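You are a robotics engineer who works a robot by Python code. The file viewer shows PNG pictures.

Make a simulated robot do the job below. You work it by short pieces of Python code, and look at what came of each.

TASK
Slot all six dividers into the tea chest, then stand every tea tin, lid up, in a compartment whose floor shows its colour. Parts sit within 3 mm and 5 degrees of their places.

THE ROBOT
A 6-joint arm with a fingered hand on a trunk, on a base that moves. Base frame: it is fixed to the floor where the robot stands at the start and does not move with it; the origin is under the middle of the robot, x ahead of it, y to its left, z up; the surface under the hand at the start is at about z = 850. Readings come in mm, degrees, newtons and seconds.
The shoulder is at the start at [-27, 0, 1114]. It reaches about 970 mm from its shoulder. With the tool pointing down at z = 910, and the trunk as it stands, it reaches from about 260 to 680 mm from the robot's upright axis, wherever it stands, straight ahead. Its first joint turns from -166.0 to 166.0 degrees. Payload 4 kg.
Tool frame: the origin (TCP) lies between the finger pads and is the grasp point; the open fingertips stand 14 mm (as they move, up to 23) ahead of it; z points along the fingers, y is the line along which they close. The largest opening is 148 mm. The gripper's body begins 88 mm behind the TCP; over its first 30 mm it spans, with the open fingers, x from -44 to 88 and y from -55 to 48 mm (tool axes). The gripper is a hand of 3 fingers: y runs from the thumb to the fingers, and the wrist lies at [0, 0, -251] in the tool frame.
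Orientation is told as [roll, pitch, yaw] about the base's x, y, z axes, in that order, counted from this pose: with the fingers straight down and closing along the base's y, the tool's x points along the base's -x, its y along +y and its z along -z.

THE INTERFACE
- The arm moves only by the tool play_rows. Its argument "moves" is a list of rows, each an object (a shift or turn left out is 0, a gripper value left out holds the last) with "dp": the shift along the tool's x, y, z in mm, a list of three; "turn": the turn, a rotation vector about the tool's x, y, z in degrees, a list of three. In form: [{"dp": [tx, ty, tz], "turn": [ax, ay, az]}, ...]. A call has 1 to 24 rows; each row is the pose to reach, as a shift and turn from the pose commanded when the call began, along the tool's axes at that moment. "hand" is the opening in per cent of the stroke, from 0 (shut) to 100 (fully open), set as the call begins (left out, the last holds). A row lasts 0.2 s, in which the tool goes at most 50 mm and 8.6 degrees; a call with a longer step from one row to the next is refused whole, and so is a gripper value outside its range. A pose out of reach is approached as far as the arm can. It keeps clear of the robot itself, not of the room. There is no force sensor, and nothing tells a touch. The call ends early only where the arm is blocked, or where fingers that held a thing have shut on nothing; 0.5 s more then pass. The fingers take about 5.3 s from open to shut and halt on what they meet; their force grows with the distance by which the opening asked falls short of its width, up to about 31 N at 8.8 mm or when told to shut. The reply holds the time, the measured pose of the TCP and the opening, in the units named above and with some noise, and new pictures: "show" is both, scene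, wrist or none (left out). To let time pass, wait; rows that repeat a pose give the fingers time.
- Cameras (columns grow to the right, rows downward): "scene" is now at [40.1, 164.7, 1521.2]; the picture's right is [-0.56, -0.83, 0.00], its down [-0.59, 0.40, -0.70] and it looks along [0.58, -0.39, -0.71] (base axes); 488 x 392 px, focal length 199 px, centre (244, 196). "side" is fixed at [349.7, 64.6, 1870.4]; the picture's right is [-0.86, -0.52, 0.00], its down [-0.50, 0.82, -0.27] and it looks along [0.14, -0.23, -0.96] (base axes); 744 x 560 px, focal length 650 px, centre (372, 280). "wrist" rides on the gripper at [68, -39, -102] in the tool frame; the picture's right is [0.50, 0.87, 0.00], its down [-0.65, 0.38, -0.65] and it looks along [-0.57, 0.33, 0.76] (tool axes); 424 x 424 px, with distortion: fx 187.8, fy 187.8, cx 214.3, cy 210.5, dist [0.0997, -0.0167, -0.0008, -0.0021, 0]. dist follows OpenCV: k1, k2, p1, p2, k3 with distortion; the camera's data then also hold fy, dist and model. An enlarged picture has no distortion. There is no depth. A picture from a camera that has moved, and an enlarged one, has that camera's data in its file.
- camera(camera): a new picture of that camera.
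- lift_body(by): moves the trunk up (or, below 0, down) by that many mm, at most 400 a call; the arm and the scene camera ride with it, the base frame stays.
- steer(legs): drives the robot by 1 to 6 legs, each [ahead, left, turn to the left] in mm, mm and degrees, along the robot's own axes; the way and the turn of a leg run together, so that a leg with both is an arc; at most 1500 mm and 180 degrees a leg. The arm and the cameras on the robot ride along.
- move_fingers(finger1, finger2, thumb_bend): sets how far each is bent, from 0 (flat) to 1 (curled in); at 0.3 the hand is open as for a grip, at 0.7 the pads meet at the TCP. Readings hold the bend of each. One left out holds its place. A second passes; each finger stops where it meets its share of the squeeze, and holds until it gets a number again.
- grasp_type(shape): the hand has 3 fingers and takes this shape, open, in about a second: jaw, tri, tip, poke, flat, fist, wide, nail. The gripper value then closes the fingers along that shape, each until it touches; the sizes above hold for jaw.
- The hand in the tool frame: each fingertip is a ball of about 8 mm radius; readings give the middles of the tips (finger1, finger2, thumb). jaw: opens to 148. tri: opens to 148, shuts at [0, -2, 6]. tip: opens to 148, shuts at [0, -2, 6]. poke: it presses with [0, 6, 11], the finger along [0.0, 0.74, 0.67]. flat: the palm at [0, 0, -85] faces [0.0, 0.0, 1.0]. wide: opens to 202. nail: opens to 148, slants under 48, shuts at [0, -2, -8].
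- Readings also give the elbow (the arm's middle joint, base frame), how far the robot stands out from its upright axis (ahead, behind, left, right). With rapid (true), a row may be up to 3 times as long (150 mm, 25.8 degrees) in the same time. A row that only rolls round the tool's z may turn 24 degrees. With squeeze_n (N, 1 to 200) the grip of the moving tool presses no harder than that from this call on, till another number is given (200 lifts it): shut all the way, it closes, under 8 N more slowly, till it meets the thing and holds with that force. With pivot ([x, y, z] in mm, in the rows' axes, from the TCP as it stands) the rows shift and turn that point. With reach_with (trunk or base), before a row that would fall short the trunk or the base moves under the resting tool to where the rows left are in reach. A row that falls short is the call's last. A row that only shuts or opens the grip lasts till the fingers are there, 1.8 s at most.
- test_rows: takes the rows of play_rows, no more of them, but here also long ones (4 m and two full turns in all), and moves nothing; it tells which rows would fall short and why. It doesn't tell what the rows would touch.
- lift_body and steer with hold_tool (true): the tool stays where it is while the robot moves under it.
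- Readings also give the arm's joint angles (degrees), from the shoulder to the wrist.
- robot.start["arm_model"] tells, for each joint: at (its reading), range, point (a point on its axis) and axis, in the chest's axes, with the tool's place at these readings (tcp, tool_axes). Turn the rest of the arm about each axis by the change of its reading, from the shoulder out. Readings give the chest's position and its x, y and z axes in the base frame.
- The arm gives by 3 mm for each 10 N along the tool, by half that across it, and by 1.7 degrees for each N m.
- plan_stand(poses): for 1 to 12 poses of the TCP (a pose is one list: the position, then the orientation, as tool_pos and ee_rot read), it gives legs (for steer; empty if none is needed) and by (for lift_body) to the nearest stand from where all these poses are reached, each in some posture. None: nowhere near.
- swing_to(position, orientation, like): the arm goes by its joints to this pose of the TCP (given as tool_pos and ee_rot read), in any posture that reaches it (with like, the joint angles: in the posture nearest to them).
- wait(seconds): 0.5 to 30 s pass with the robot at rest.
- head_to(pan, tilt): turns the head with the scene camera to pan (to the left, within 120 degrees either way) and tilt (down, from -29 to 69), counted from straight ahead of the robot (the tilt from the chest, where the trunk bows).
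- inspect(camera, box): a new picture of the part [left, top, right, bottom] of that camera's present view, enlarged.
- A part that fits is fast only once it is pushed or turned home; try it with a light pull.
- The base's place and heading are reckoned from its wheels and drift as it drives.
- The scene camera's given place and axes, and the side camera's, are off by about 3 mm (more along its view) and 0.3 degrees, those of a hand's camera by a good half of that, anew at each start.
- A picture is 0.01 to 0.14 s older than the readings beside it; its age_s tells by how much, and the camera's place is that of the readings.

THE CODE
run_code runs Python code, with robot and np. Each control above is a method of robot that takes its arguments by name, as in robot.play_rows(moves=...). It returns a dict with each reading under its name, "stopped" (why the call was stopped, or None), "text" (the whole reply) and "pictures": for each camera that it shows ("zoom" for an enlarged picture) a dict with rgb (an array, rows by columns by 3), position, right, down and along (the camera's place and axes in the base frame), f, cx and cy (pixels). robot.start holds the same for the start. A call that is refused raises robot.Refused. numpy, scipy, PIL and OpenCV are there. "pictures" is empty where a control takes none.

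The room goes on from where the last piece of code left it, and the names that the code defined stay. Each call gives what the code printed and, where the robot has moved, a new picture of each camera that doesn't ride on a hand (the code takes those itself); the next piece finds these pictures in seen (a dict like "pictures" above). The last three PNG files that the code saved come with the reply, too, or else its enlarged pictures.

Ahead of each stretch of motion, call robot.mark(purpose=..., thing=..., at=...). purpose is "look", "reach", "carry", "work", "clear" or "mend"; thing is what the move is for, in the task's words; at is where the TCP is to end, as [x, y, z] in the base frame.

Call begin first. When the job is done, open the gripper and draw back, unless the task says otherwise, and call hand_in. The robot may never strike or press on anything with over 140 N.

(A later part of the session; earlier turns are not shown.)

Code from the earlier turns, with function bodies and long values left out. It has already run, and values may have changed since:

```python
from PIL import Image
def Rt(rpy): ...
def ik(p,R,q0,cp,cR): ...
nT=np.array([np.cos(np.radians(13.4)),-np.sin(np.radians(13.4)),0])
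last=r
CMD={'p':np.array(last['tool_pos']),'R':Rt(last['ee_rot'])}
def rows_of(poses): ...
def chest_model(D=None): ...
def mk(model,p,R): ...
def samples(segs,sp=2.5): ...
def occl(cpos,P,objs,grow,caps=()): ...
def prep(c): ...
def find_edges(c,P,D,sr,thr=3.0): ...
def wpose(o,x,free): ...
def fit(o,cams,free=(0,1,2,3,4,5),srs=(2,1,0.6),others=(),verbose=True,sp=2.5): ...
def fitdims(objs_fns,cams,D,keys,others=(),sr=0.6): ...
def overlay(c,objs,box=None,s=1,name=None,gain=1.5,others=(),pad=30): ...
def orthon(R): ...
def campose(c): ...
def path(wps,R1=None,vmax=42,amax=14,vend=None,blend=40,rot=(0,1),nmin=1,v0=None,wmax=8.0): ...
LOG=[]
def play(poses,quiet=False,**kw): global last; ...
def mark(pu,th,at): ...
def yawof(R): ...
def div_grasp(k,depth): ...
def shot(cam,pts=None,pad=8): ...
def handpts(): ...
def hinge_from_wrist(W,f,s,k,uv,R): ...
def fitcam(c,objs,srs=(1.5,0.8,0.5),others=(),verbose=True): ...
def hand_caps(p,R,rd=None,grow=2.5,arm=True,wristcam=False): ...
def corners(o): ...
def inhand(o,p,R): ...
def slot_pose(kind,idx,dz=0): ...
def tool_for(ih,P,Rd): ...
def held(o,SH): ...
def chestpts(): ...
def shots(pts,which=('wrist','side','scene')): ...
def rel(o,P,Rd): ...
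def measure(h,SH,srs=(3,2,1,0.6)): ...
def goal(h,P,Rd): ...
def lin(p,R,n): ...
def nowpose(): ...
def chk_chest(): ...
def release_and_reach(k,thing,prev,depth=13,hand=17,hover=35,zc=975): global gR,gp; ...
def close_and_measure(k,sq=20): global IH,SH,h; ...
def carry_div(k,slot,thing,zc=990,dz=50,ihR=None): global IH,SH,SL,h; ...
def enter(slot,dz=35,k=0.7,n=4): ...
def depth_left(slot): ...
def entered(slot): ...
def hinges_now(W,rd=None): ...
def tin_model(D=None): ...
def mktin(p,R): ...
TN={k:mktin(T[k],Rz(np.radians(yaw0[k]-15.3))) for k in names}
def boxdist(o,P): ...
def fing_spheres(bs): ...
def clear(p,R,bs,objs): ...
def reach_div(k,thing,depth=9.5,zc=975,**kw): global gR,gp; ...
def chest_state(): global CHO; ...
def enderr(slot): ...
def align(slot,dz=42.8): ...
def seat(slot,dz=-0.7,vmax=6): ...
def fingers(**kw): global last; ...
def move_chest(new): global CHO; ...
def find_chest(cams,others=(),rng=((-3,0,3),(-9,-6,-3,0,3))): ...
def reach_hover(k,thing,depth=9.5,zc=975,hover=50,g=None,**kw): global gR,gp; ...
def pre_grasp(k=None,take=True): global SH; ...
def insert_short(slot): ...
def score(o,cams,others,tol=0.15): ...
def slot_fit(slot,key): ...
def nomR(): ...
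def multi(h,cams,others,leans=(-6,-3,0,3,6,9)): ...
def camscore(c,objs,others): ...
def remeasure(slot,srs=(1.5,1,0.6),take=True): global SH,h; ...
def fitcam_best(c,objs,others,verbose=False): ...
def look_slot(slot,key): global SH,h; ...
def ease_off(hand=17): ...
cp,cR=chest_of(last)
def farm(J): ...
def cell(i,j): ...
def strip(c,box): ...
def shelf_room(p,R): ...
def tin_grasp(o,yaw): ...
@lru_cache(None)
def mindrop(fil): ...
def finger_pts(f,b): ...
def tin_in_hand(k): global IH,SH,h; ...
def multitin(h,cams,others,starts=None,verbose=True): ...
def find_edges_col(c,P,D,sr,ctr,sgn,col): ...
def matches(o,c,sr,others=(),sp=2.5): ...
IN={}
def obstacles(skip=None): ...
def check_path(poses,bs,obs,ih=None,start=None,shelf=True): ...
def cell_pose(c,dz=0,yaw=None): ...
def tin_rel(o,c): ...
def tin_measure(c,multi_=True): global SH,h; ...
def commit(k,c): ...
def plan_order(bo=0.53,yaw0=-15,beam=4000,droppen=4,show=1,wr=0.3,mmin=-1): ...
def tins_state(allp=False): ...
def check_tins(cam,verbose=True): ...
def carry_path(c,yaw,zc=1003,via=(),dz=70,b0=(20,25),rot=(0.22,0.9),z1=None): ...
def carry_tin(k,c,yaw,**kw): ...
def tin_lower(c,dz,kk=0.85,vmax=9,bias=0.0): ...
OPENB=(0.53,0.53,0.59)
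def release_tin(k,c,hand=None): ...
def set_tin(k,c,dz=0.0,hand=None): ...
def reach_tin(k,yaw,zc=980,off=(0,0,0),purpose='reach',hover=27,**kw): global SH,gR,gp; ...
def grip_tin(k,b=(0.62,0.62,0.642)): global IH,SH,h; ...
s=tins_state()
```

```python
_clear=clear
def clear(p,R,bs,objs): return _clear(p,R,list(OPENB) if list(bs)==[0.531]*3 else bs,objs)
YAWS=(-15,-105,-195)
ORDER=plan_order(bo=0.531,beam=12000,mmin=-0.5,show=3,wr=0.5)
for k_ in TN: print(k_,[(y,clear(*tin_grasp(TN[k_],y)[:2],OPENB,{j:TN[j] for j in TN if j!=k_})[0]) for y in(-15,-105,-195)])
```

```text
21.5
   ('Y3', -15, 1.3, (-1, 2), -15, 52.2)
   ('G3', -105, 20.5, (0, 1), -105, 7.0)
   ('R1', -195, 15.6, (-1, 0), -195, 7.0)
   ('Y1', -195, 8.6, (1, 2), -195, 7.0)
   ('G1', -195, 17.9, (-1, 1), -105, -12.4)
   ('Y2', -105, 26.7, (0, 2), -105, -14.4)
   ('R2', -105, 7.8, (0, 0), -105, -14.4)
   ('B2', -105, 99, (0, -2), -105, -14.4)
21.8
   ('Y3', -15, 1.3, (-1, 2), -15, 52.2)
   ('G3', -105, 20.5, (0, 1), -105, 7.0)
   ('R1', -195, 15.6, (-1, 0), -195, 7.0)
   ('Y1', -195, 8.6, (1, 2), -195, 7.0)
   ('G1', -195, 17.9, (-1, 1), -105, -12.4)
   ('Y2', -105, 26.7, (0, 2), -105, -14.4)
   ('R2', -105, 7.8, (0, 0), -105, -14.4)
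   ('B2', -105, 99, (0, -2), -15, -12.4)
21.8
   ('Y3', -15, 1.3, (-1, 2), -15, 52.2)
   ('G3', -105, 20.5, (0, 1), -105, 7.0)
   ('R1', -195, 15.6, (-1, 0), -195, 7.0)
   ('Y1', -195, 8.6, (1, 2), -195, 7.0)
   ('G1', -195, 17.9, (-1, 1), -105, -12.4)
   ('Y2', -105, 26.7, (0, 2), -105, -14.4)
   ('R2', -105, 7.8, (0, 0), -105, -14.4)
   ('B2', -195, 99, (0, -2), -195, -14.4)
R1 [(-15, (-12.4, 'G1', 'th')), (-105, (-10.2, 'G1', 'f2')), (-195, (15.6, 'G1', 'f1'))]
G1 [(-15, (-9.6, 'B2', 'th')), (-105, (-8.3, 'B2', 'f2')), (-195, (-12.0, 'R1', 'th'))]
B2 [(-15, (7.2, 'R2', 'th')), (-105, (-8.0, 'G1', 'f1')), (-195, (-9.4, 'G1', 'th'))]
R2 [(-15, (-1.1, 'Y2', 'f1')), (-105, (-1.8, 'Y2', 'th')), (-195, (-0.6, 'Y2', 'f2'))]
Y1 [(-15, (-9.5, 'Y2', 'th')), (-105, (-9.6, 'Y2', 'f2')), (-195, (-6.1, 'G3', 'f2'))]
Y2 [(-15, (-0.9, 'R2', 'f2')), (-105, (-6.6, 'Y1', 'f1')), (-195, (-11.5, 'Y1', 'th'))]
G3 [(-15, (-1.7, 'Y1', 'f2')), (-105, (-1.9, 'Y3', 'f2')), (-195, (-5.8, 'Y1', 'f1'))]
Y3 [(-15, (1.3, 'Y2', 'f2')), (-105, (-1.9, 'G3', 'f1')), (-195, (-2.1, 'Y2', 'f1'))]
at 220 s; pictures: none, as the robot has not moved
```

```python
GB=(0.62,0.62,0.638)
reach_tin('Y3',-15,zc=985,off=(0.5,0,0)); grip_tin('Y3',GB)
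carry_tin('Y3',(-1,2),-15,zc=1015,z1=1000,b0=(25,20),via=[[470,-400,1015]]); set_tin('Y3',(-1,2))
```

```text
reach Y3 18 ([(2.7, 'finger', '(-1, -2)', 0), (7.4, 'finger', '(0, -1)', 0), (7.9, 'finger', 'chest', 0)], 54.0)
t 223.8 n 18 [489.6, -480.5, 948.8] [0.1, 0.0, -11.7] err [-0.3  0.1  0.9] open 44.0 [0.53, 0.53, 0.59] [[34.0, 19.8, 6.1], [-33.8, 20.2, 5.7], [0.5, -27.9, 6.1]] chest [20.8, -105.4, 1119.5]
chest moved [-0.01 -0.03  0.  ] -0.0 ['side 556/556 0.05']
tins moved: [((1, -1), [0.2, 0.1, -0.0], np.float64(1.1), ['side 184/191 0.07']), ((0, -1), [0.0, 0.1, -0.0], np.float64(2.2), ['side 174/204 0.07']), ((-1, -1), [0.0, -0.0, -0.0], np.float64(1.9), ['side 152/222 0.03'])]
hand err [-0.   1.1  0.6] tin [-0.7 -0.5  1.2] 0.1 ['wrist 230/238 0.08'] [(1.7, 'Y2', 'f2'), (2.6, 'Y3', 'f2'), (15.2, 'Y1', 'f2')]
t 225.1 n 5 [491.2, -481.9, 920.4] [0.1, 0.0, -11.7] err [ 1.2 -0.4 -0.3] open 44.0 [0.53, 0.53, 0.59] [[34.0, 19.8, 6.1], [-33.8, 20.2, 5.7], [0.5, -27.9, 6.1]] chest [20.8, -105.4, 1119.5]
t 226.3 [491.3, -482.2, 920.9] open 32.1 [0.56, 0.56, 0.64] [[29.1, 16.2, 7.7], [-29.2, 15.9, 7.9], [0.3, -20.9, 6.7]] None
   [172, 172, 171, 171, 171, 172, 171, 171, 172] ['wrist 179/199 0.02']
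in hand [ 0.2  8.  -0.5] moved [ 0.3  1.2 -1.2] [-0.4  0.3 -0.2]
carry 25 [  0.4  -0.4 -15. ] ([(5.2, 'finger', 'Y2', 0), (17.3, 'tin', 'G3', 4), (18.5, 'finger', 'Y1', 0)], 42.0)
t 232.0 n 25 [589.9, 121.4, 992.7] [0.4, -0.4, -15.0] err [-1.5 -0.1 -0.3] open 32.0 [0.56, 0.56, 0.64] [[28.6, 16.7, 6.8], [-29.1, 17.0, 7.7], [-0.9, -20.7, 7.1]] chest [20.9, -105.3, 1119.5]
  cam [836] 1021 [-1.  -0.8  2.3] [ 0.12 -0.02 -0.08]
   [256, 256, 256, 256, 256] ['wrist 171/205 0.04', 'scene 130/147 0.09']
  bottom [-1.31 -0.45 70.41] top [-1.   -0.21 70.41] rot [-0.22  0.28  0.24] slip [ 0.4   0.71 -0.65] [-0.2  0.3  0.2]
t 233.8 n 7 [591.0, 122.0, 954.6] [0.5, -0.4, -15.0] err [-0.9  0.5 -1. ] open 32.0 [0.56, 0.56, 0.64] [[28.6, 16.7, 6.8], [-29.1, 17.0, 7.7], [-0.9, -20.7, 7.1]] chest [20.9, -105.4, 1119.5]
  cam [670] 829 [ 0.  -1.7  0.6] [ 0.07  0.09 -0.17]
   [202, 202, 202, 202, 202] ['wrist 189/199 0.05', 'scene 56/72 0.05']
  bottom [ 0.44 -1.28 33.07] top [ 0.23  0.19 33.05] rot [-1.36 -0.19  0.01] slip [-0.59 -0.09  0.78] [-1.3 -0.1 -0.2]
t 235.3 n 6 [591.8, 119.2, 923.4] [1.7, -0.5, -15.0] err [ 0.1 -2.1  1. ] open 32.0 [0.56, 0.56, 0.64] [[28.6, 16.7, 6.8], [-29.1, 17.0, 7.7], [-0.9, -20.7, 7.1]] chest [20.8, -105.3, 1119.5]
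  cam [441] 584 [ 1.1 -0.8  0.7] [0.11 0.07 0.05]
   [152, 152, 152, 152, 152] ['wrist 134/137 0.03', 'scene 40/40 0.18']
  bottom [1.42 1.03 0.22] top [ 1.12 -0.45  0.2 ] rot [ 1.37 -0.27 -0.  ] slip [ 1.14  0.35 -1.44] [ 1.5 -0.6 -0. ]
t 236.2 [591.8, 119.1, 923.6] open 44.0 [0.53, 0.53, 0.58] [[33.7, 19.2, 6.4], [-34.1, 19.9, 5.6], [0.1, -28.9, 6.1]] None
  cam [422] 569 [ 1.1 -0.7  0.6] [0.08 0.03 0.03]
   [174] ['wrist 152/166 0.05', 'scene 50/50 0.11']
  bottom [ 1.26  0.04 -0.22] top [ 1.17  0.31 -0.22] rot [-0.25 -0.08  0.22] slip [ 0.17  0.82 -0.55] [-1.5  0.6  0.2]
at 236 s; pictures: scene, side, b.png, a.png
```

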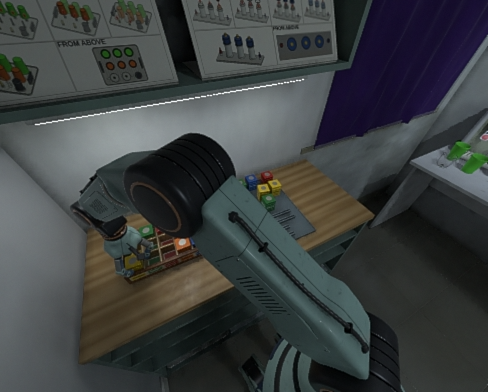

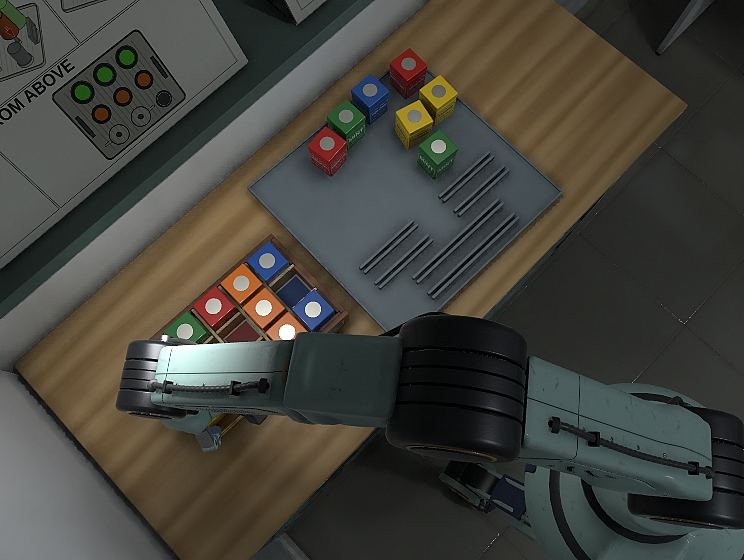

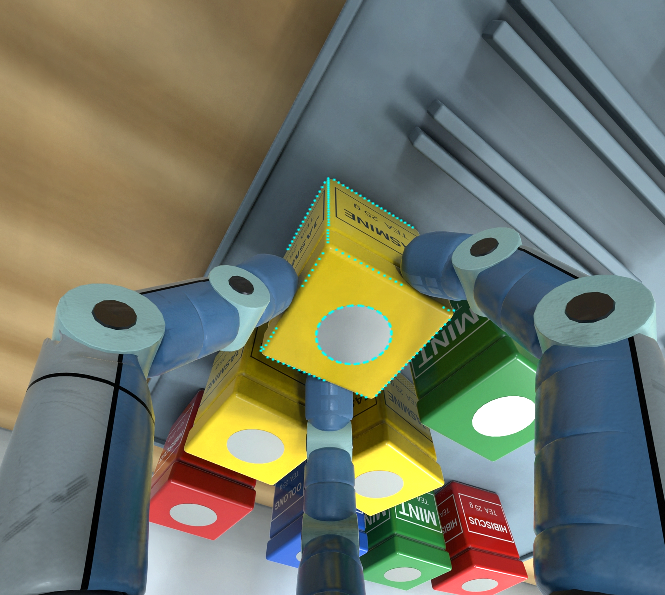

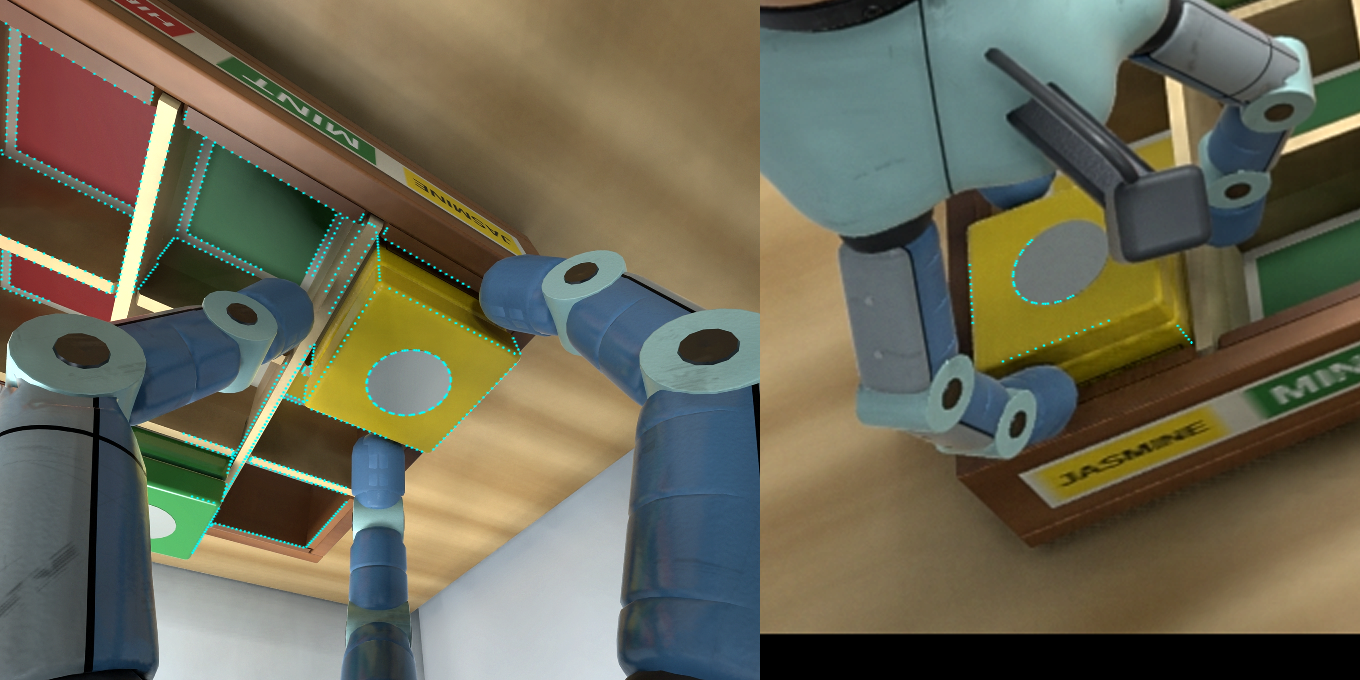

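```python
import inspect as _insp
print({k:(o['p'].round(1).tolist(),round(yawof(o['R']),1)) for k,o in TN.items()})
print({k:(o['p'].round(1).tolist(),round(yawof(o['R']),1)) for k,o in IN.items()})
print(last['text'])
```

```text
{'R1': ([667.0, -316.2, 921.7], np.float64(-7.2)), 'G1': ([666.8, -373.7, 921.6], np.float64(-14.5)), 'B2': ([658.4, -434.9, 921.7], np.float64(-16.3)), 'R2': ([629.2, -510.4, 921.6], np.float64(-18.5)), 'Y1': ([571.8, -431.4, 921.6], np.float64(-29.1)), 'Y2': ([560.8, -491.5, 921.7], np.float64(-19.6)), 'G3': ([511.4, -404.4, 921.8], np.float64(-18.3))}
{(1, 1): ([682.5, 52.2, 923.3], np.float64(-15.3)), (1, 0): ([668.5, -1.4, 923.2], np.float64(74.5)), (1, -1): ([652.7, -52.4, 923.7], np.float64(74.8)), (1, -2): ([639.3, -102.0, 923.6], np.float64(74.9)), (0, -1): ([603.0, -38.3, 923.5], np.float64(-15.1)), (-1, -1): ([552.7, -25.0, 923.8], np.float64(-15.0)), (-1, -2): ([538.4, -74.3, 924.1], np.float64(74.7)), (-1, 2): ([594.4, 129.3, 923.3], np.float64(-14.9))}
t: 236.2
tool_pos: [591.8, 119.1, 923.6]
ee_rot: [1.7, -0.5, -15.0]
opening: 44.0
shape: fingers
bend: [0.53, 0.53, 0.58]
fingertips: [[33.7, 19.2, 6.4], [-34.1, 19.9, 5.6], [0.1, -28.9, 6.1]]
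joint angles: [-29.0, 36.7, 0.0, 84.2, -3.9, 50.6, -49.8]
elbow: [322.8, -8.3, 1357.5]
trunk travel left (down, up): [-265.0, 52.0]
robot x, y, heading: [79.6, -108.5, -5.7]
stands out: [560.0, 285.0, 361.0, 260.0]
chest position: [20.8, -105.4, 1119.5]
chest axes: [[0.9847, -0.1004, -0.1424], [0.1014, 0.9948, 0.0], [0.1417, -0.0144, 0.9898]]
head pan, tilt: [-34.0, 45.3]
at 236 s; pictures: none, as the robot has not moved
```

```python
k='G3'
gp_,gR_,gy_=tin_grasp(TN[k],-105); p0=CMD['p'].copy(); g2=gp_-np.array([0.3,-0.8,0]); zc=982
ps1=path([[p0[0],p0[1],zc],[g2[0],g2[1],zc],g2+[0,0,27]],gR_,blend=[(26,45),(40,18)],rot=(min(0.3,36/(np.linalg.norm(p0-g2)+80)),0.93),vmax=36,amax=8)
print(len(ps1),gy_,check_path(ps1,last['bend'],obstacles()))
print(robot.test_rows(moves=rows_of(ps1))['text'] if len(ps1)<=24 else '')
s=tins_state(); check_tins(s['side']); Image.fromarray(s['side']['rgb']).resize((1200,int(1200*s['side']['rgb'].shape[0]/s['side']['rgb'].shape[1]))).save('a.png')
```

```text
21 -108.30110887780278 ([(2.7, 'finger', '(-1, 2)', 0), (8.4, 'finger', 'chest', 0), (9.6, 'finger', 'd2', 0)], 57.0)
every row is in reach
fingertips at the last pose, as now bent (base frame): [[532.0, -375.0, 940.0], [511.0, -440.0, 941.0], [475.0, -392.0, 941.0]]
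chest moved [-0.05  0.03  0.  ] 0.02 ['side 70/70 0.02']
tins moved: [((0, -1), [0.0, 0.1, -0.0], np.float64(1.8), ['side 141/171 0.05'])]
at 236 s; pictures: scene, side, a.png
```

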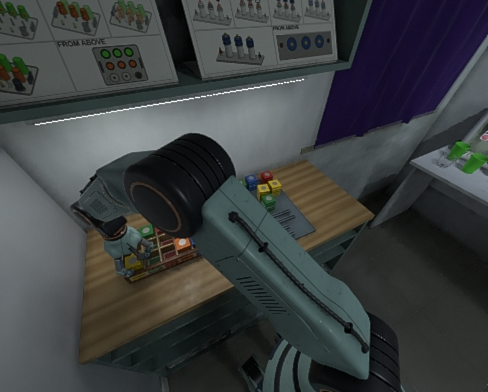

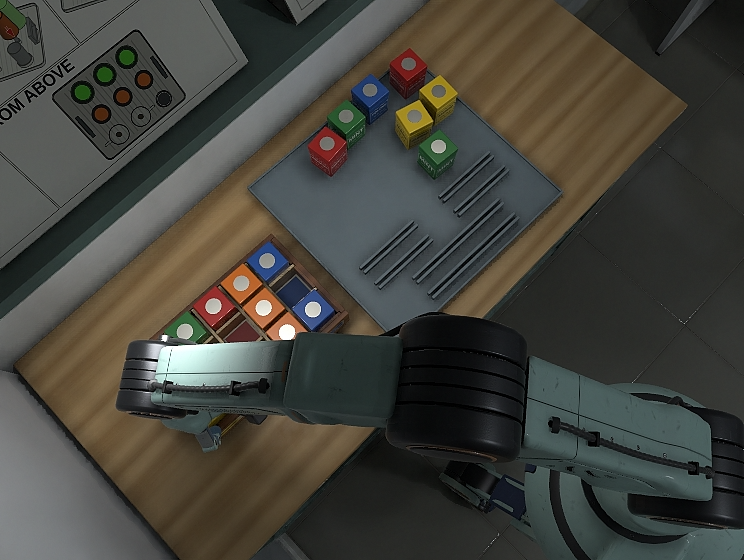

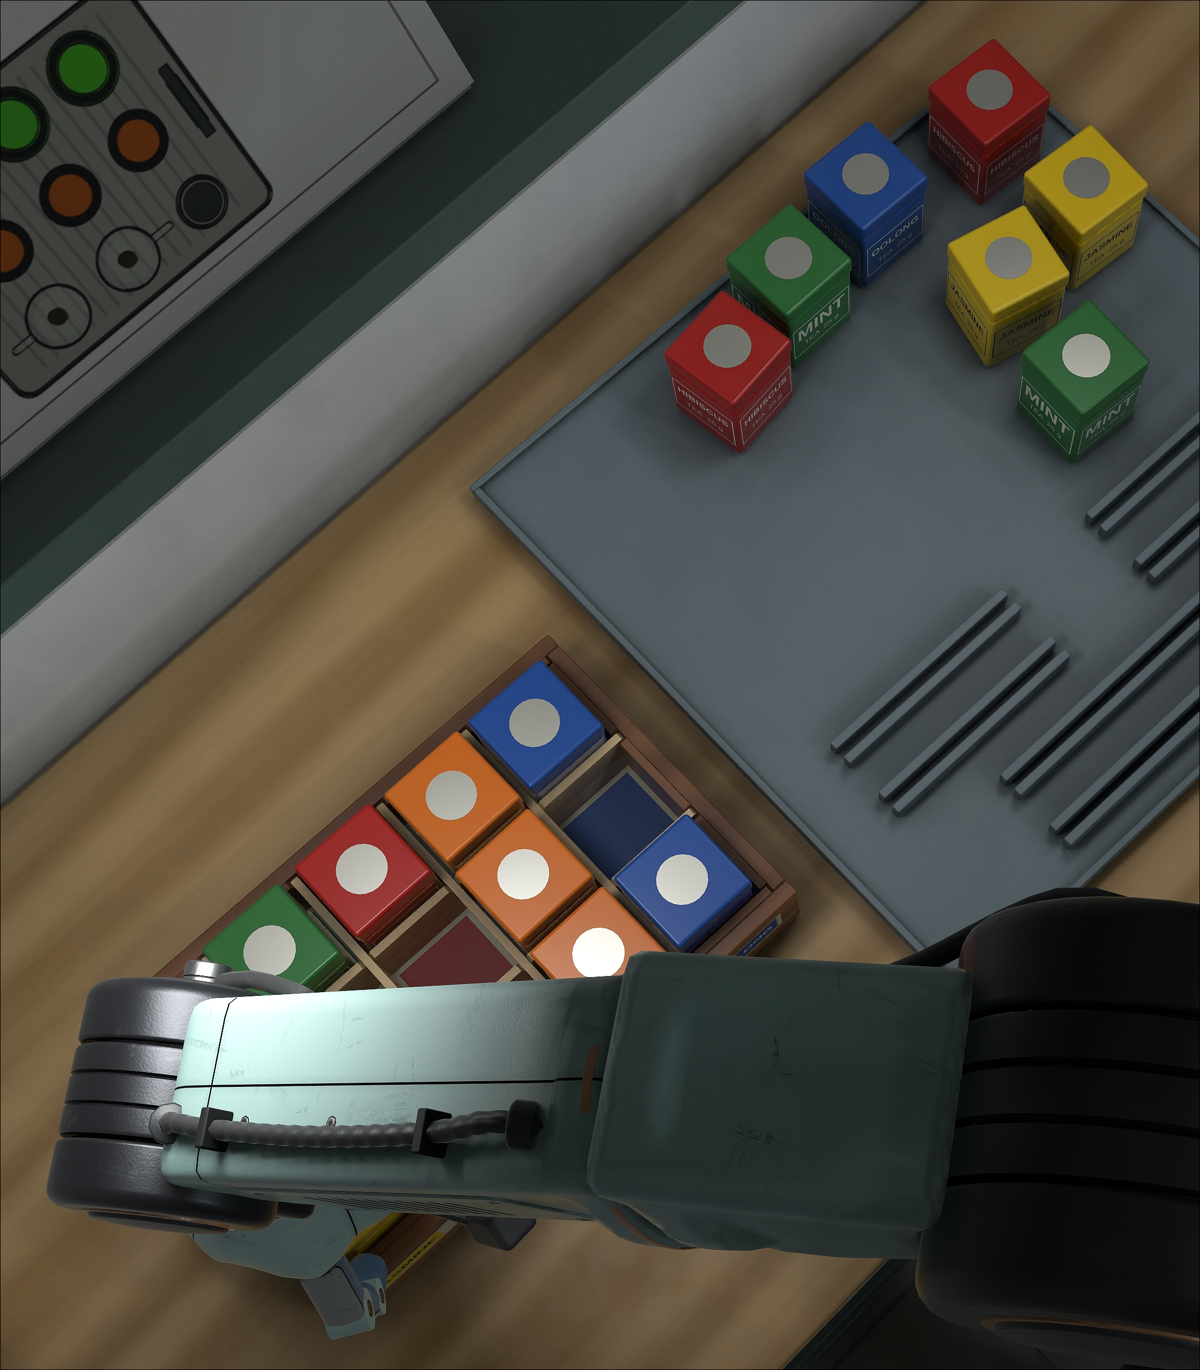

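```python
k='G3'; c=(0,1)
o=dict(TN[k]); o['p'],o['R']=cell_pose(c,0)
g_=tin_grasp(o,-105); print('at cell',clear(g_[0],g_[1],list(OPENB),obstacles(k)))
reach_tin(k,-105,zc=982); grip_tin(k,GB)
```

```text
at cell [(7.9, '(1, 0)', 'f2'), (8.2, 'd2', 'f1'), (8.3, 'd3', 'f2')]
reach G3 21 ([(2.7, 'finger', '(-1, 2)', 0), (8.4, 'finger', 'chest', 0), (9.6, 'finger', 'd2', 0)], 57.0)
t 240.9 n 21 [502.5, -399.9, 947.1] [0.1, -0.1, -108.3] err [-0.   0.8 -0.9] open 43.7 [0.53, 0.53, 0.58] [[33.9, 18.1, 6.2], [-34.1, 19.9, 5.6], [0.1, -28.9, 6.1]] chest [20.7, -105.3, 1119.5]
chest moved [-0.01 -0.03  0.  ] -0.0 ['side 501/501 0.05']
tins moved: [((1, -1), [0.2, 0.1, -0.0], np.float64(1.2), ['side 183/191 0.07']), ((0, -1), [0.0, 0.1, -0.0], np.float64(2.2), ['side 173/205 0.06']), ((-1, -1), [0.0, -0.0, -0.0], np.float64(1.9), ['side 150/222 0.03'])]
hand err [-0.4  0.2 -0.8] tin [-0.1  0.3  0.2] -0.0 ['wrist 220/238 0.11'] [(3.1, 'G3', 'f2'), (20.5, 'Y1', 'f2'), (27.2, 'Y2', 'f2')]
t 242.1 n 5 [502.6, -402.4, 921.1] [0.1, -0.1, -108.1] err [-0.2 -1.3 -0.2] open 43.7 [0.53, 0.53, 0.58] [[33.9, 18.1, 6.2], [-34.1, 19.9, 5.6], [0.1, -28.9, 6.1]] chest [20.9, -105.4, 1119.5]
t 243.3 [502.4, -402.3, 921.5] open 31.8 [0.56, 0.56, 0.64] [[29.0, 15.0, 8.6], [-29.7, 15.4, 7.0], [0.2, -21.3, 7.1]] None
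   [179, 180, 179, 179, 179, 179, 179, 179, 179] ['wrist 195/197 0.03']
in hand [-0.4  8.1  0.1] moved [-0.2 -1.7 -0.8] [ 0.3  0.5 -0.3]
at 243 s; pictures: scene, side, b.png
```

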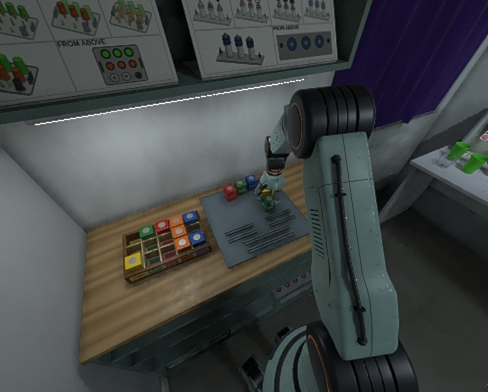

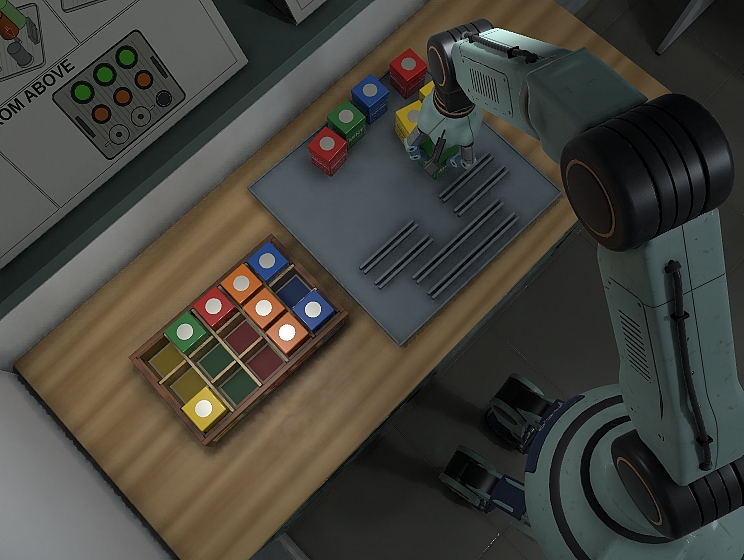

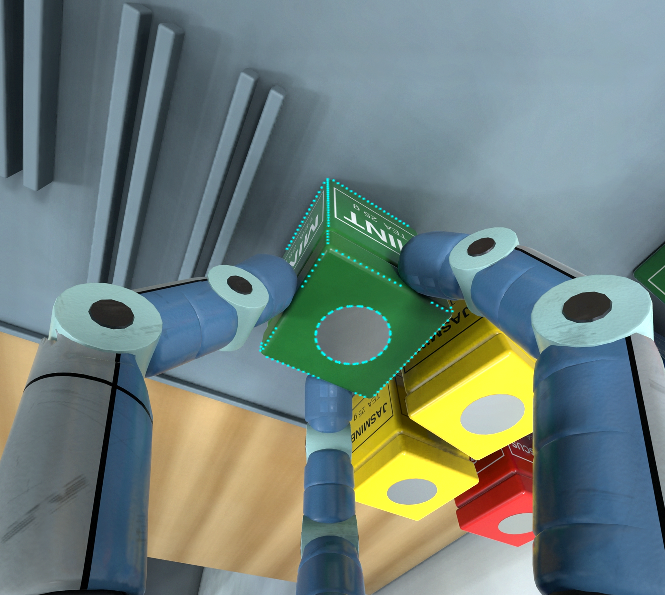

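```python
carry_tin(k,c,-105,zc=1008); set_tin(k,c,dz=0)
```

```text
carry 21 [   0.7   -0.5 -104.6] ([(11.1, 'tin', '(1, 1)', 20), (12.4, 'tin', '(-1, 2)', 20), (13.6, 'tin', '(1, 0)', 20)], 36.0)
t 248.0 n 21 [623.3, 64.8, 993.5] [0.8, -0.7, -104.5] err [ 0.4 -1.9 -0.1] open 31.8 [0.56, 0.56, 0.64] [[29.0, 15.0, 8.6], [-30.4, 15.8, 7.8], [0.5, -20.7, 5.6]] chest [20.8, -105.4, 1119.5]
  cam [785] 1143 [-0.2  0.2  0.2] [-0.11  0.12 -0.12]
   [196, 198, 198, 197, 196] ['wrist 146/193 0.07', 'scene 139/181 0.24']
  bottom [ 1.42 -4.31 69.22] top [ 0.88 -2.21 69.18] rot [-1.94 -0.52 -0.98] slip [ 0.71 -0.9  -1.23] [-1.7  0.  -1. ]
t 249.6 n 7 [622.6, 67.9, 957.5] [0.3, 0.7, -104.0] err [-0.3 -0.8  0. ] open 31.8 [0.56, 0.56, 0.64] [[29.0, 15.0, 8.6], [-30.4, 15.8, 7.8], [0.5, -20.7, 5.6]] chest [20.9, -105.3, 1119.5]
  cam [819] 1190 [0.4 0.1 1.2] [-0.08  0.11 -0.19]
   [169, 169, 169, 169, 169] ['wrist 128/155 0.04', 'scene 70/124 0.10']
  bottom [-0.28  1.23 33.25] top [ 0.26  1.14 33.24] rot [0.09 0.5  0.1 ] slip [-0.12  0.37  0.53] [0.8 0.3 0.6]
t 251.3 n 6 [622.2, 69.0, 923.3] [0.7, 0.8, -104.0] err [-0.3  0.9 -0.9] open 31.8 [0.56, 0.56, 0.64] [[29.0, 15.0, 8.6], [-30.4, 15.8, 7.8], [0.5, -20.7, 5.6]] chest [20.8, -105.4, 1119.5]
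  cam [784] 1073 [-0.3 -0.2  0.4] [-0.08  0.12 -0.21]
   [159, 157, 158, 159, 157] ['wrist 133/137 0.06', 'scene 50/50 0.08']
  bottom [-0.77  1.52  0.47] top [-0.51  1.03  0.47] rot [0.45 0.24 0.61] slip [-0.06  0.16  0.17] [0.3 0.  0.6]
t 252.3 [622.2, 68.9, 923.3] open 44.4 [0.53, 0.53, 0.59] [[34.7, 20.1, 5.6], [-33.6, 19.1, 5.5], [0.6, -28.6, 6.0]] None
  cam [827] 1160 [-0.4 -0.1  0.5] [-0.07  0.1  -0.19]
   [161] ['wrist 144/162 0.04', 'scene 51/55 0.09']
  bottom [-0.24  1.42 -0.53] top [ 0.21  1.62 -0.53] rot [-0.19  0.41 -1.01] slip [ 0.87  0.39 -1.06] [-0.6  0.4 -1.6]
at 252 s; pictures: scene, side, a.png
```

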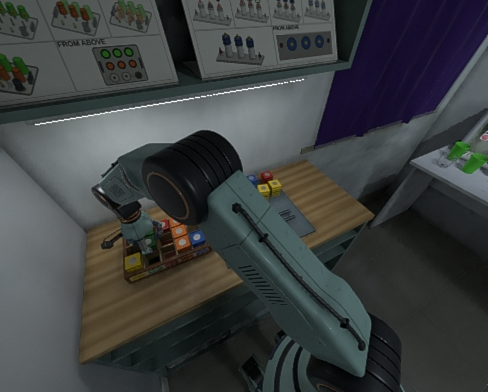

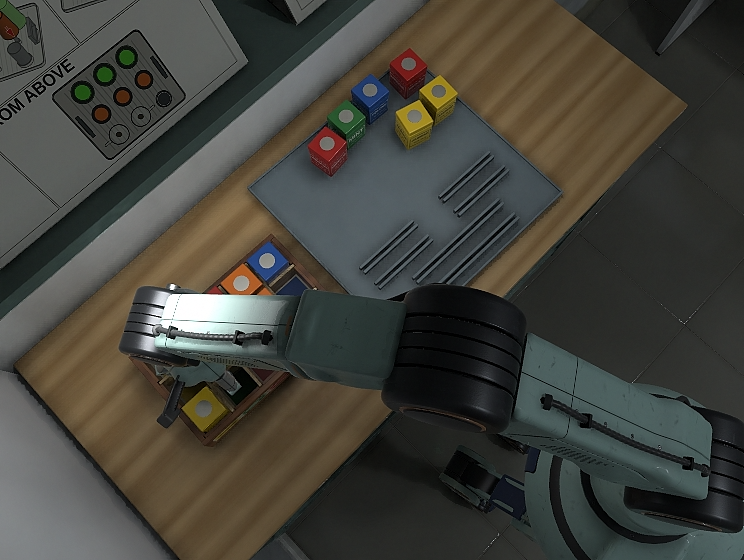

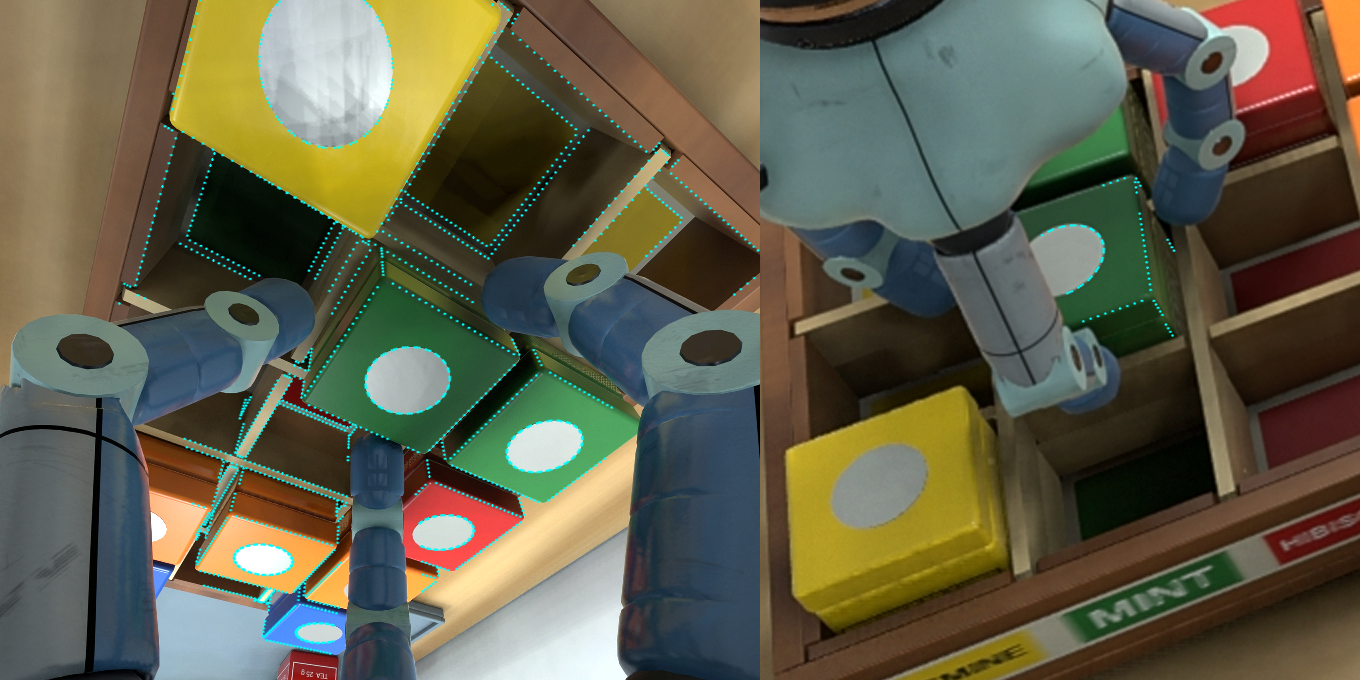

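```python
def preview(k,yaw,c,yawc,zc=980,off=(0,0,0),dz=0):
    gp_,gR_,gy_=tin_grasp(TN[k],yaw); gp_=gp_+gR_@np.array(off,float); p0=CMD['p'].copy(); g2=gp_-np.array([0.3,-0.8,0])
    ps1=path([[p0[0],p0[1],zc],[g2[0],g2[1],zc],g2+[0,0,27]],gR_,blend=[(26,45),(40,18)],rot=(min(0.3,36/(np.linalg.norm(p0-g2)+80)),0.93),vmax=36,amax=8)
    print(len(ps1),gy_,check_path(ps1,last['bend'],obstacles()))
    print(robot.test_rows(moves=rows_of(ps1[:24]))['text']); print('grasp',clear(gp_,gR_,list(OPENB),TN))
    o=dict(TN[k]); o['p'],o['R']=cell_pose(c,dz)
    g_=tin_grasp(o,yawc); print('at cell',clear(g_[0]+g_[1]@np.array(off,float),g_[1],list(OPENB),obstacles(k)))
    print(robot.test_rows(moves=rows_of([ps1[len(ps1)//2],ps1[-1],(gp_,gR_),(g_[0]+[0,0,80],g_[1]),(g_[0],g_[1])]))['text'])
preview('R1',-195,(-1,0),-195,zc=978)
```

```text
17 -187.2142901353519 ([(2.4, 'finger', '(0, 1)', 0), (7.9, 'finger', '(1, 0)', 0), (10.1, 'finger', 'd3', 0)], 19.0)
every row is in reach
fingertips at the last pose, as now bent (base frame): [[699.0, -331.0, 942.0], [632.0, -322.0, 941.0], [672.0, -278.0, 942.0]]
grasp [(3.1, 'R1', 'f2'), (15.6, 'G1', 'f1'), (73.6, 'B2', 'f2')]
at cell [(7.3, '(0, -1)', 'f1'), (7.3, 'chest', 'f2'), (8.0, 'd1', 'f1')]
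every row is in reach
fingertips at the last pose, as now bent (base frame): [[596.0, 7.0, 916.0], [530.0, 25.0, 916.0], [576.0, 63.0, 916.0]]
at 252 s; pictures: scene, side
```

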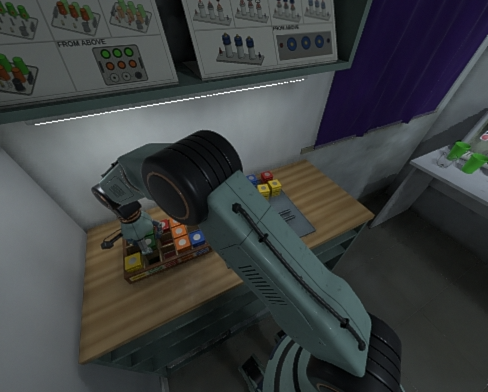

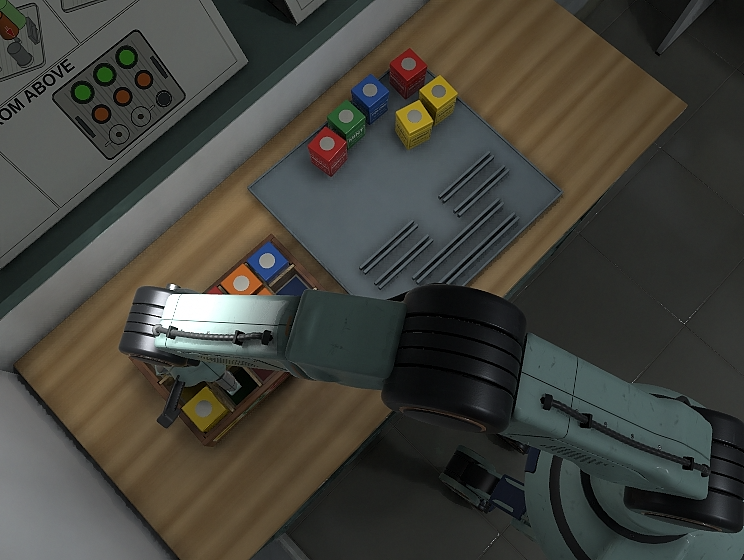

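```python
cam=seen['side']
def bp(u,v,z):
    d=np.array(cam['along'])+np.array(cam['right'])*(u-cam['cx'])/cam['f']+np.array(cam['down'])*(v-cam['cy'])/cam['f']; p=np.array(cam['position']); return p+d*(z-p[2])/d[2]
for u,v in((100,286),(400,36),(250,160)): P=bp(u,v,850); print(P.round(0),P@nT)
print({k:round(o['p']@nT) for k,o in TN.items()})
print([(j['range']) for j in robot.start['arm_model']['joints']] if 'joints' in robot.start['arm_model'] else robot.start['arm_model'])
print(last['joint angles'])
for kk,yw in(('R1',-195),('Y1',-195),('G1',-195)):
    g=tin_grasp(TN[kk],yw); q,e=ik(g[0],g[1],np.array(last['joint angles']),cp,cR); print(kk,np.round(q,0),e)
```

```text
[874.  54. 850.] 837.6781007288392
[ 697. -607.  850.] 818.954498902947
[ 792. -259.  850.] 830.2553525681572
{'R1': 722, 'G1': 735, 'B2': 741, 'R2': 730, 'Y1': 656, 'Y2': 659}
{'at': [53.88, 12.9, 0.0, 93.83, 7.14, 68.55, -146.24], 'range': [[-164.0, 164.0], [-84.0, 118.0], [0.0, 0.0], [2.0, 147.0], [-164.0, 164.0], [-115.0, 115.0], [-172.0, 172.0]], 'point': [[30.0, 0.0, -167.5], [30.0, 0.0, 0.0], [44.8, -20.3, 109.5], [101.1, -97.4, 356.5], [170.0, -191.8, 361.1], [302.7, -373.6, 293.4], [312.7, -373.7, 224.1]], 'axis': [[0.0, 0.0, -1.0], [0.8078, 0.5895, 0.0], [0.0, 0.0, 0.0], [0.8078, 0.5895, 0.0], [0.5645, -0.7736, -0.2878], [0.8226, 0.556, 0.119], [0.1432, -0.0001, -0.9897]], 'slides': [False, False, False, False, False, False, False], 'tcp': [338.6, -373.7, 45.3], 'tool_axes': [[-0.9897, -0.0003, -0.1432], [-0.0003, 1.0, -0.0001], [0.1432, -0.0001, -0.9897]]}
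[-23.4, 38.0, 0.0, 80.9, -3.7, 52.5, 33.6]
R1 [12. 46.  0. 64.  2. 62. 78.] 5.376097286344485e-13
Y1 [26. 41.  0. 76.  4. 56. 85.] 1.0230917278355982e-11
G1 [17. 51.  0. 56.  3. 66. 81.] 6.802605158084859e-13
at 252 s; pictures: none, as the robot has not moved
```

```python
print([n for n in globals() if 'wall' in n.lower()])
print(sorted({(round(np.array(l['tool_pos'])@nT/10)*10,round(l['ee_rot'][2]/10)*10) for l in LOG}))
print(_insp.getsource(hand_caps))
z=robot.inspect(camera='scene',box=[220,120,340,216])['pictures']['zoom']; Image.fromarray(z['rgb']).save('a.png')
z2=robot.inspect(camera='side',box=[130,330,250,430])['pictures']['zoom']; Image.fromarray(z2['rgb']).save('b.png')
z3=robot.inspect(camera='scene',box=[50,170,170,266])['pictures']['zoom']; Image.fromarray(z3['rgb']).save('c.png')
```

```text
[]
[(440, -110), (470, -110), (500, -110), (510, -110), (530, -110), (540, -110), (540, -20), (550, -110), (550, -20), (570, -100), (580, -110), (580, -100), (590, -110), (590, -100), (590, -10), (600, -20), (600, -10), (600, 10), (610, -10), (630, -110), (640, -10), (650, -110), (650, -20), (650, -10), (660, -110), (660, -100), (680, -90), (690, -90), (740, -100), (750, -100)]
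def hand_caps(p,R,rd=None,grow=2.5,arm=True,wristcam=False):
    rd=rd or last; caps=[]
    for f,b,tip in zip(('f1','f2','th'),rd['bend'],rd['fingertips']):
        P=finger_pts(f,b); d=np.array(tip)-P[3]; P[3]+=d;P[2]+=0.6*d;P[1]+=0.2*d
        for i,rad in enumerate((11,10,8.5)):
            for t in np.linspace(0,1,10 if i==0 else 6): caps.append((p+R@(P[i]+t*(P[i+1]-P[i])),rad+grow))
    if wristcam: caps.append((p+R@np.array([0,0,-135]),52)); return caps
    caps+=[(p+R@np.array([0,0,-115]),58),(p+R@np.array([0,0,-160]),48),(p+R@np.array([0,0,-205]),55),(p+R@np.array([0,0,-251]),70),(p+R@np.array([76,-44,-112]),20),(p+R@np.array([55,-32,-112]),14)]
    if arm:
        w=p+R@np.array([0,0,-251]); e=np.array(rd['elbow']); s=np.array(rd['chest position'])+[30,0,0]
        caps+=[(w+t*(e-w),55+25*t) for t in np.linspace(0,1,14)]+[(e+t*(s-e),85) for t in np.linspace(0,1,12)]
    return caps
at 252 s; pictures: a.png, b.png, c.png
```

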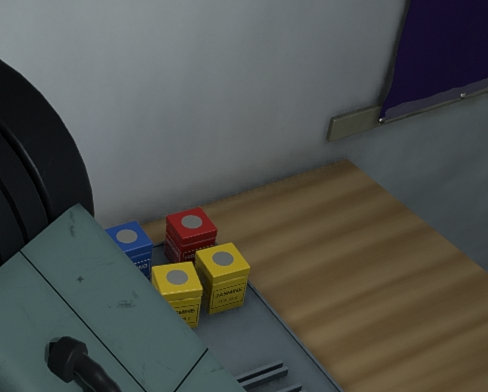

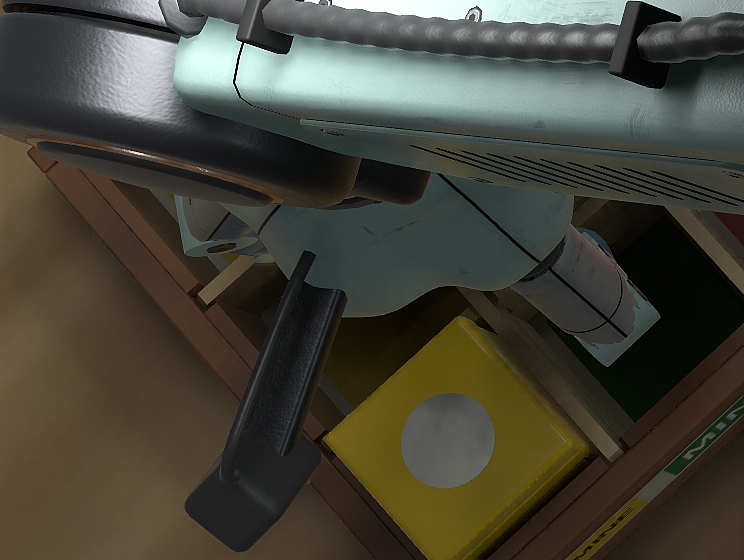

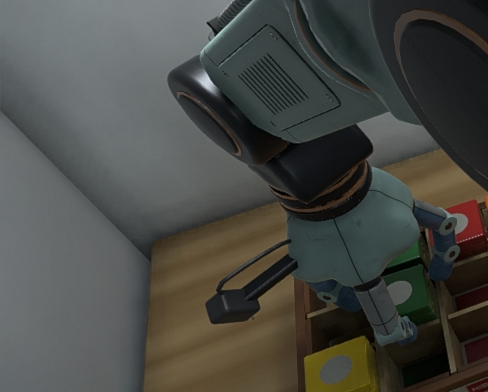

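```python
def ray(cam,u,v):
    d=np.array(cam['along'])+np.array(cam['right'])*(u-cam['cx'])/cam['f']+np.array(cam['down'])*(v-cam['cy'])/cam['f']; return np.array(cam['position'],float),d/np.linalg.norm(d)
def bpz(cam,u,v,z): p,d=ray(cam,u,v); return p+d*(z-p[2])/d[2]
im=seen['side']['rgb'].astype(float); E=[]
for u in range(40,420,20):
    v0=int(286+(u-100)*(36-286)/300); col=im[v0-12:v0+13,u]; sat=(col[:,0]-col[:,2])/(col.sum(1)+1); i=np.argmax(np.diff(sat)); E.append(bpz(seen['side'],u,v0-12+i+0.5,855))
E=np.array(E); A=np.polyfit(E[:,1],E[:,0],1); nW=np.array([1,-A[0],0]); nW/=np.linalg.norm(nW); dW=(E@nW).mean(); print(nW,dW,(E@nW).std())
p=np.array(last['tool_pos']);R=Rt(last['ee_rot'])
for uv in((185,510),(240,552),(320,455),(265,535)):
    print([ (R.T@(bpz(z2,*uv,zz)-p)).round(0) for zz in(1025,1040,1055)])
for kk in('R1','G1','R2','Y1','Y2'):
    g=tin_grasp(TN[kk],-195); print(kk,dW-max((g[0]+g[1]@np.array(q))@nW for q in([95,-35,-112],[90,-65,-112])))
print('left edge',bpz(seen['side'],15,370,855),bpz(seen['side'],130,558,855), cell(1,2))
# plank end on wall from start picture and now
Image.fromarray(robot.start['pictures']['scene']['rgb']).resize((976,784)).save('a.png')
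```

```text
[ 0.9723449  -0.23354957  0.        ] 833.1233272639008 0.38099641638563114
[array([  89.,  -30., -101.]), array([  86.,  -34., -116.]), array([  84.,  -38., -131.])]
[array([  86.,  -46., -101.]), array([  83.,  -50., -116.]), array([  81.,  -53., -131.])]
[array([  59.,  -42., -101.]), array([  57.,  -46., -116.]), array([  55.,  -50., -131.])]
[array([  79.,  -47., -101.]), array([  77.,  -51., -116.]), array([  75.,  -54., -131.])]
R1 21.09689249176995
G1 1.724464013278066
R2 3.717268593065569
Y1 69.85759051818661
Y2 73.90820449482658
left edge [901.14839048 231.50120819 855.        ] [582.45430662 356.8128783  855.        ] [695.57388186 101.68271766 923.56070543]
at 252 s; pictures: a.png
```

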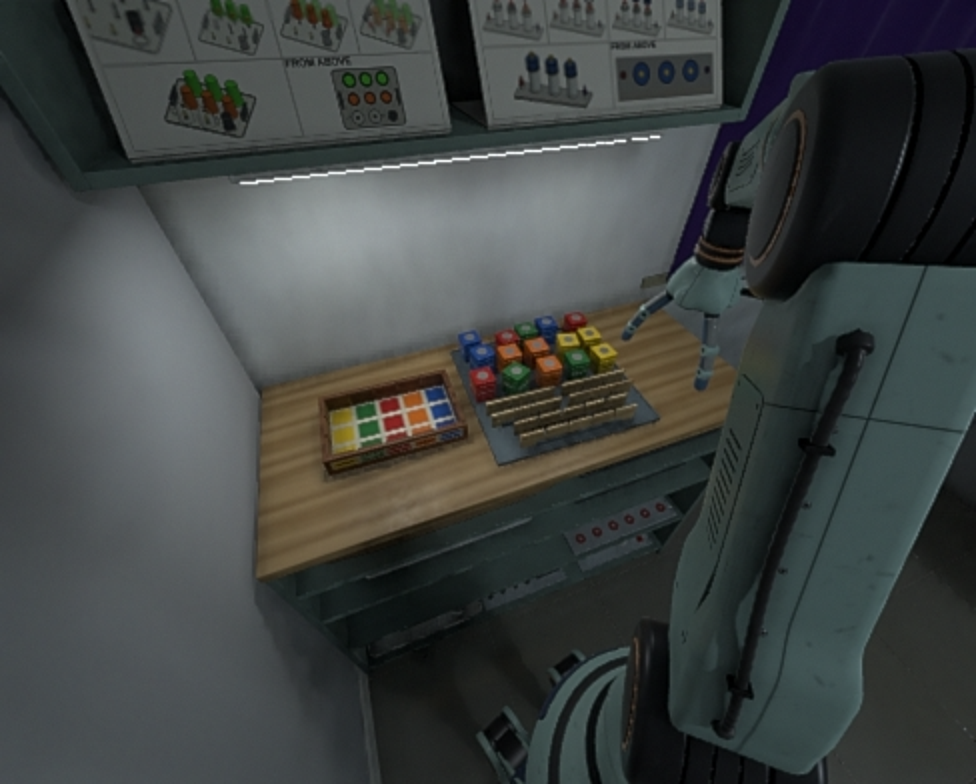

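```python
k='R1'; c=(-1,0)
reach_tin(k,-195,zc=976); grip_tin(k,GB)
```

```text
reach R1 17 ([(2.4, 'finger', '(0, 1)', 0), (7.9, 'finger', '(1, 0)', 0), (10.0, 'finger', 'd3', 0)], 20.0)
t 256.0 n 17 [667.0, -307.4, 945.6] [0.1, 0.3, 172.7] err [-0.9 -0.9 -2.3] open 44.3 [0.53, 0.53, 0.59] [[34.7, 20.1, 5.6], [-33.6, 19.1, 5.5], [0.1, -27.7, 6.1]] chest [20.9, -105.5, 1119.5]
chest moved [-0.01 -0.02  0.  ] -0.0 ['side 459/459 0.04']
tins moved: [((1, -1), [0.2, 0.1, -0.0], np.float64(1.1), ['side 183/190 0.07']), ((0, -1), [0.0, 0.1, -0.0], np.float64(2.3), ['side 171/205 0.05']), ((-1, -1), [0.0, -0.0, -0.0], np.float64(1.9), ['side 150/222 0.03'])]
hand err [-1.9 -1.3 -0.6] tin [ 0.  -0.1  0. ] -0.3 ['wrist 204/238 0.06'] [(3.1, 'R1', 'f2'), (15.6, 'G1', 'f1'), (73.6, 'B2', 'f2')]
t 257.3 n 5 [668.9, -306.7, 921.0] [0.1, 0.3, 172.7] err [-0.1 -0.4 -0.1] open 44.3 [0.53, 0.53, 0.59] [[34.7, 20.1, 5.6], [-33.6, 19.1, 5.5], [0.1, -27.7, 6.1]] chest [20.7, -105.3, 1119.5]
t 258.6 [670.1, -308.8, 920.6] open 33.0 [0.56, 0.56, 0.63] [[29.2, 16.0, 7.0], [-28.1, 14.9, 7.8], [0.5, -21.5, 6.0]] None
   [179, 179, 179, 179, 179, 179, 177, 179, 179] ['wrist 191/198 0.03']
in hand [0.4 8.  0.1] moved [ 1.8 -0.4 -0.1] [ 0.5 -0.2  0.4]
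at 259 s; pictures: scene, side, b.png
```

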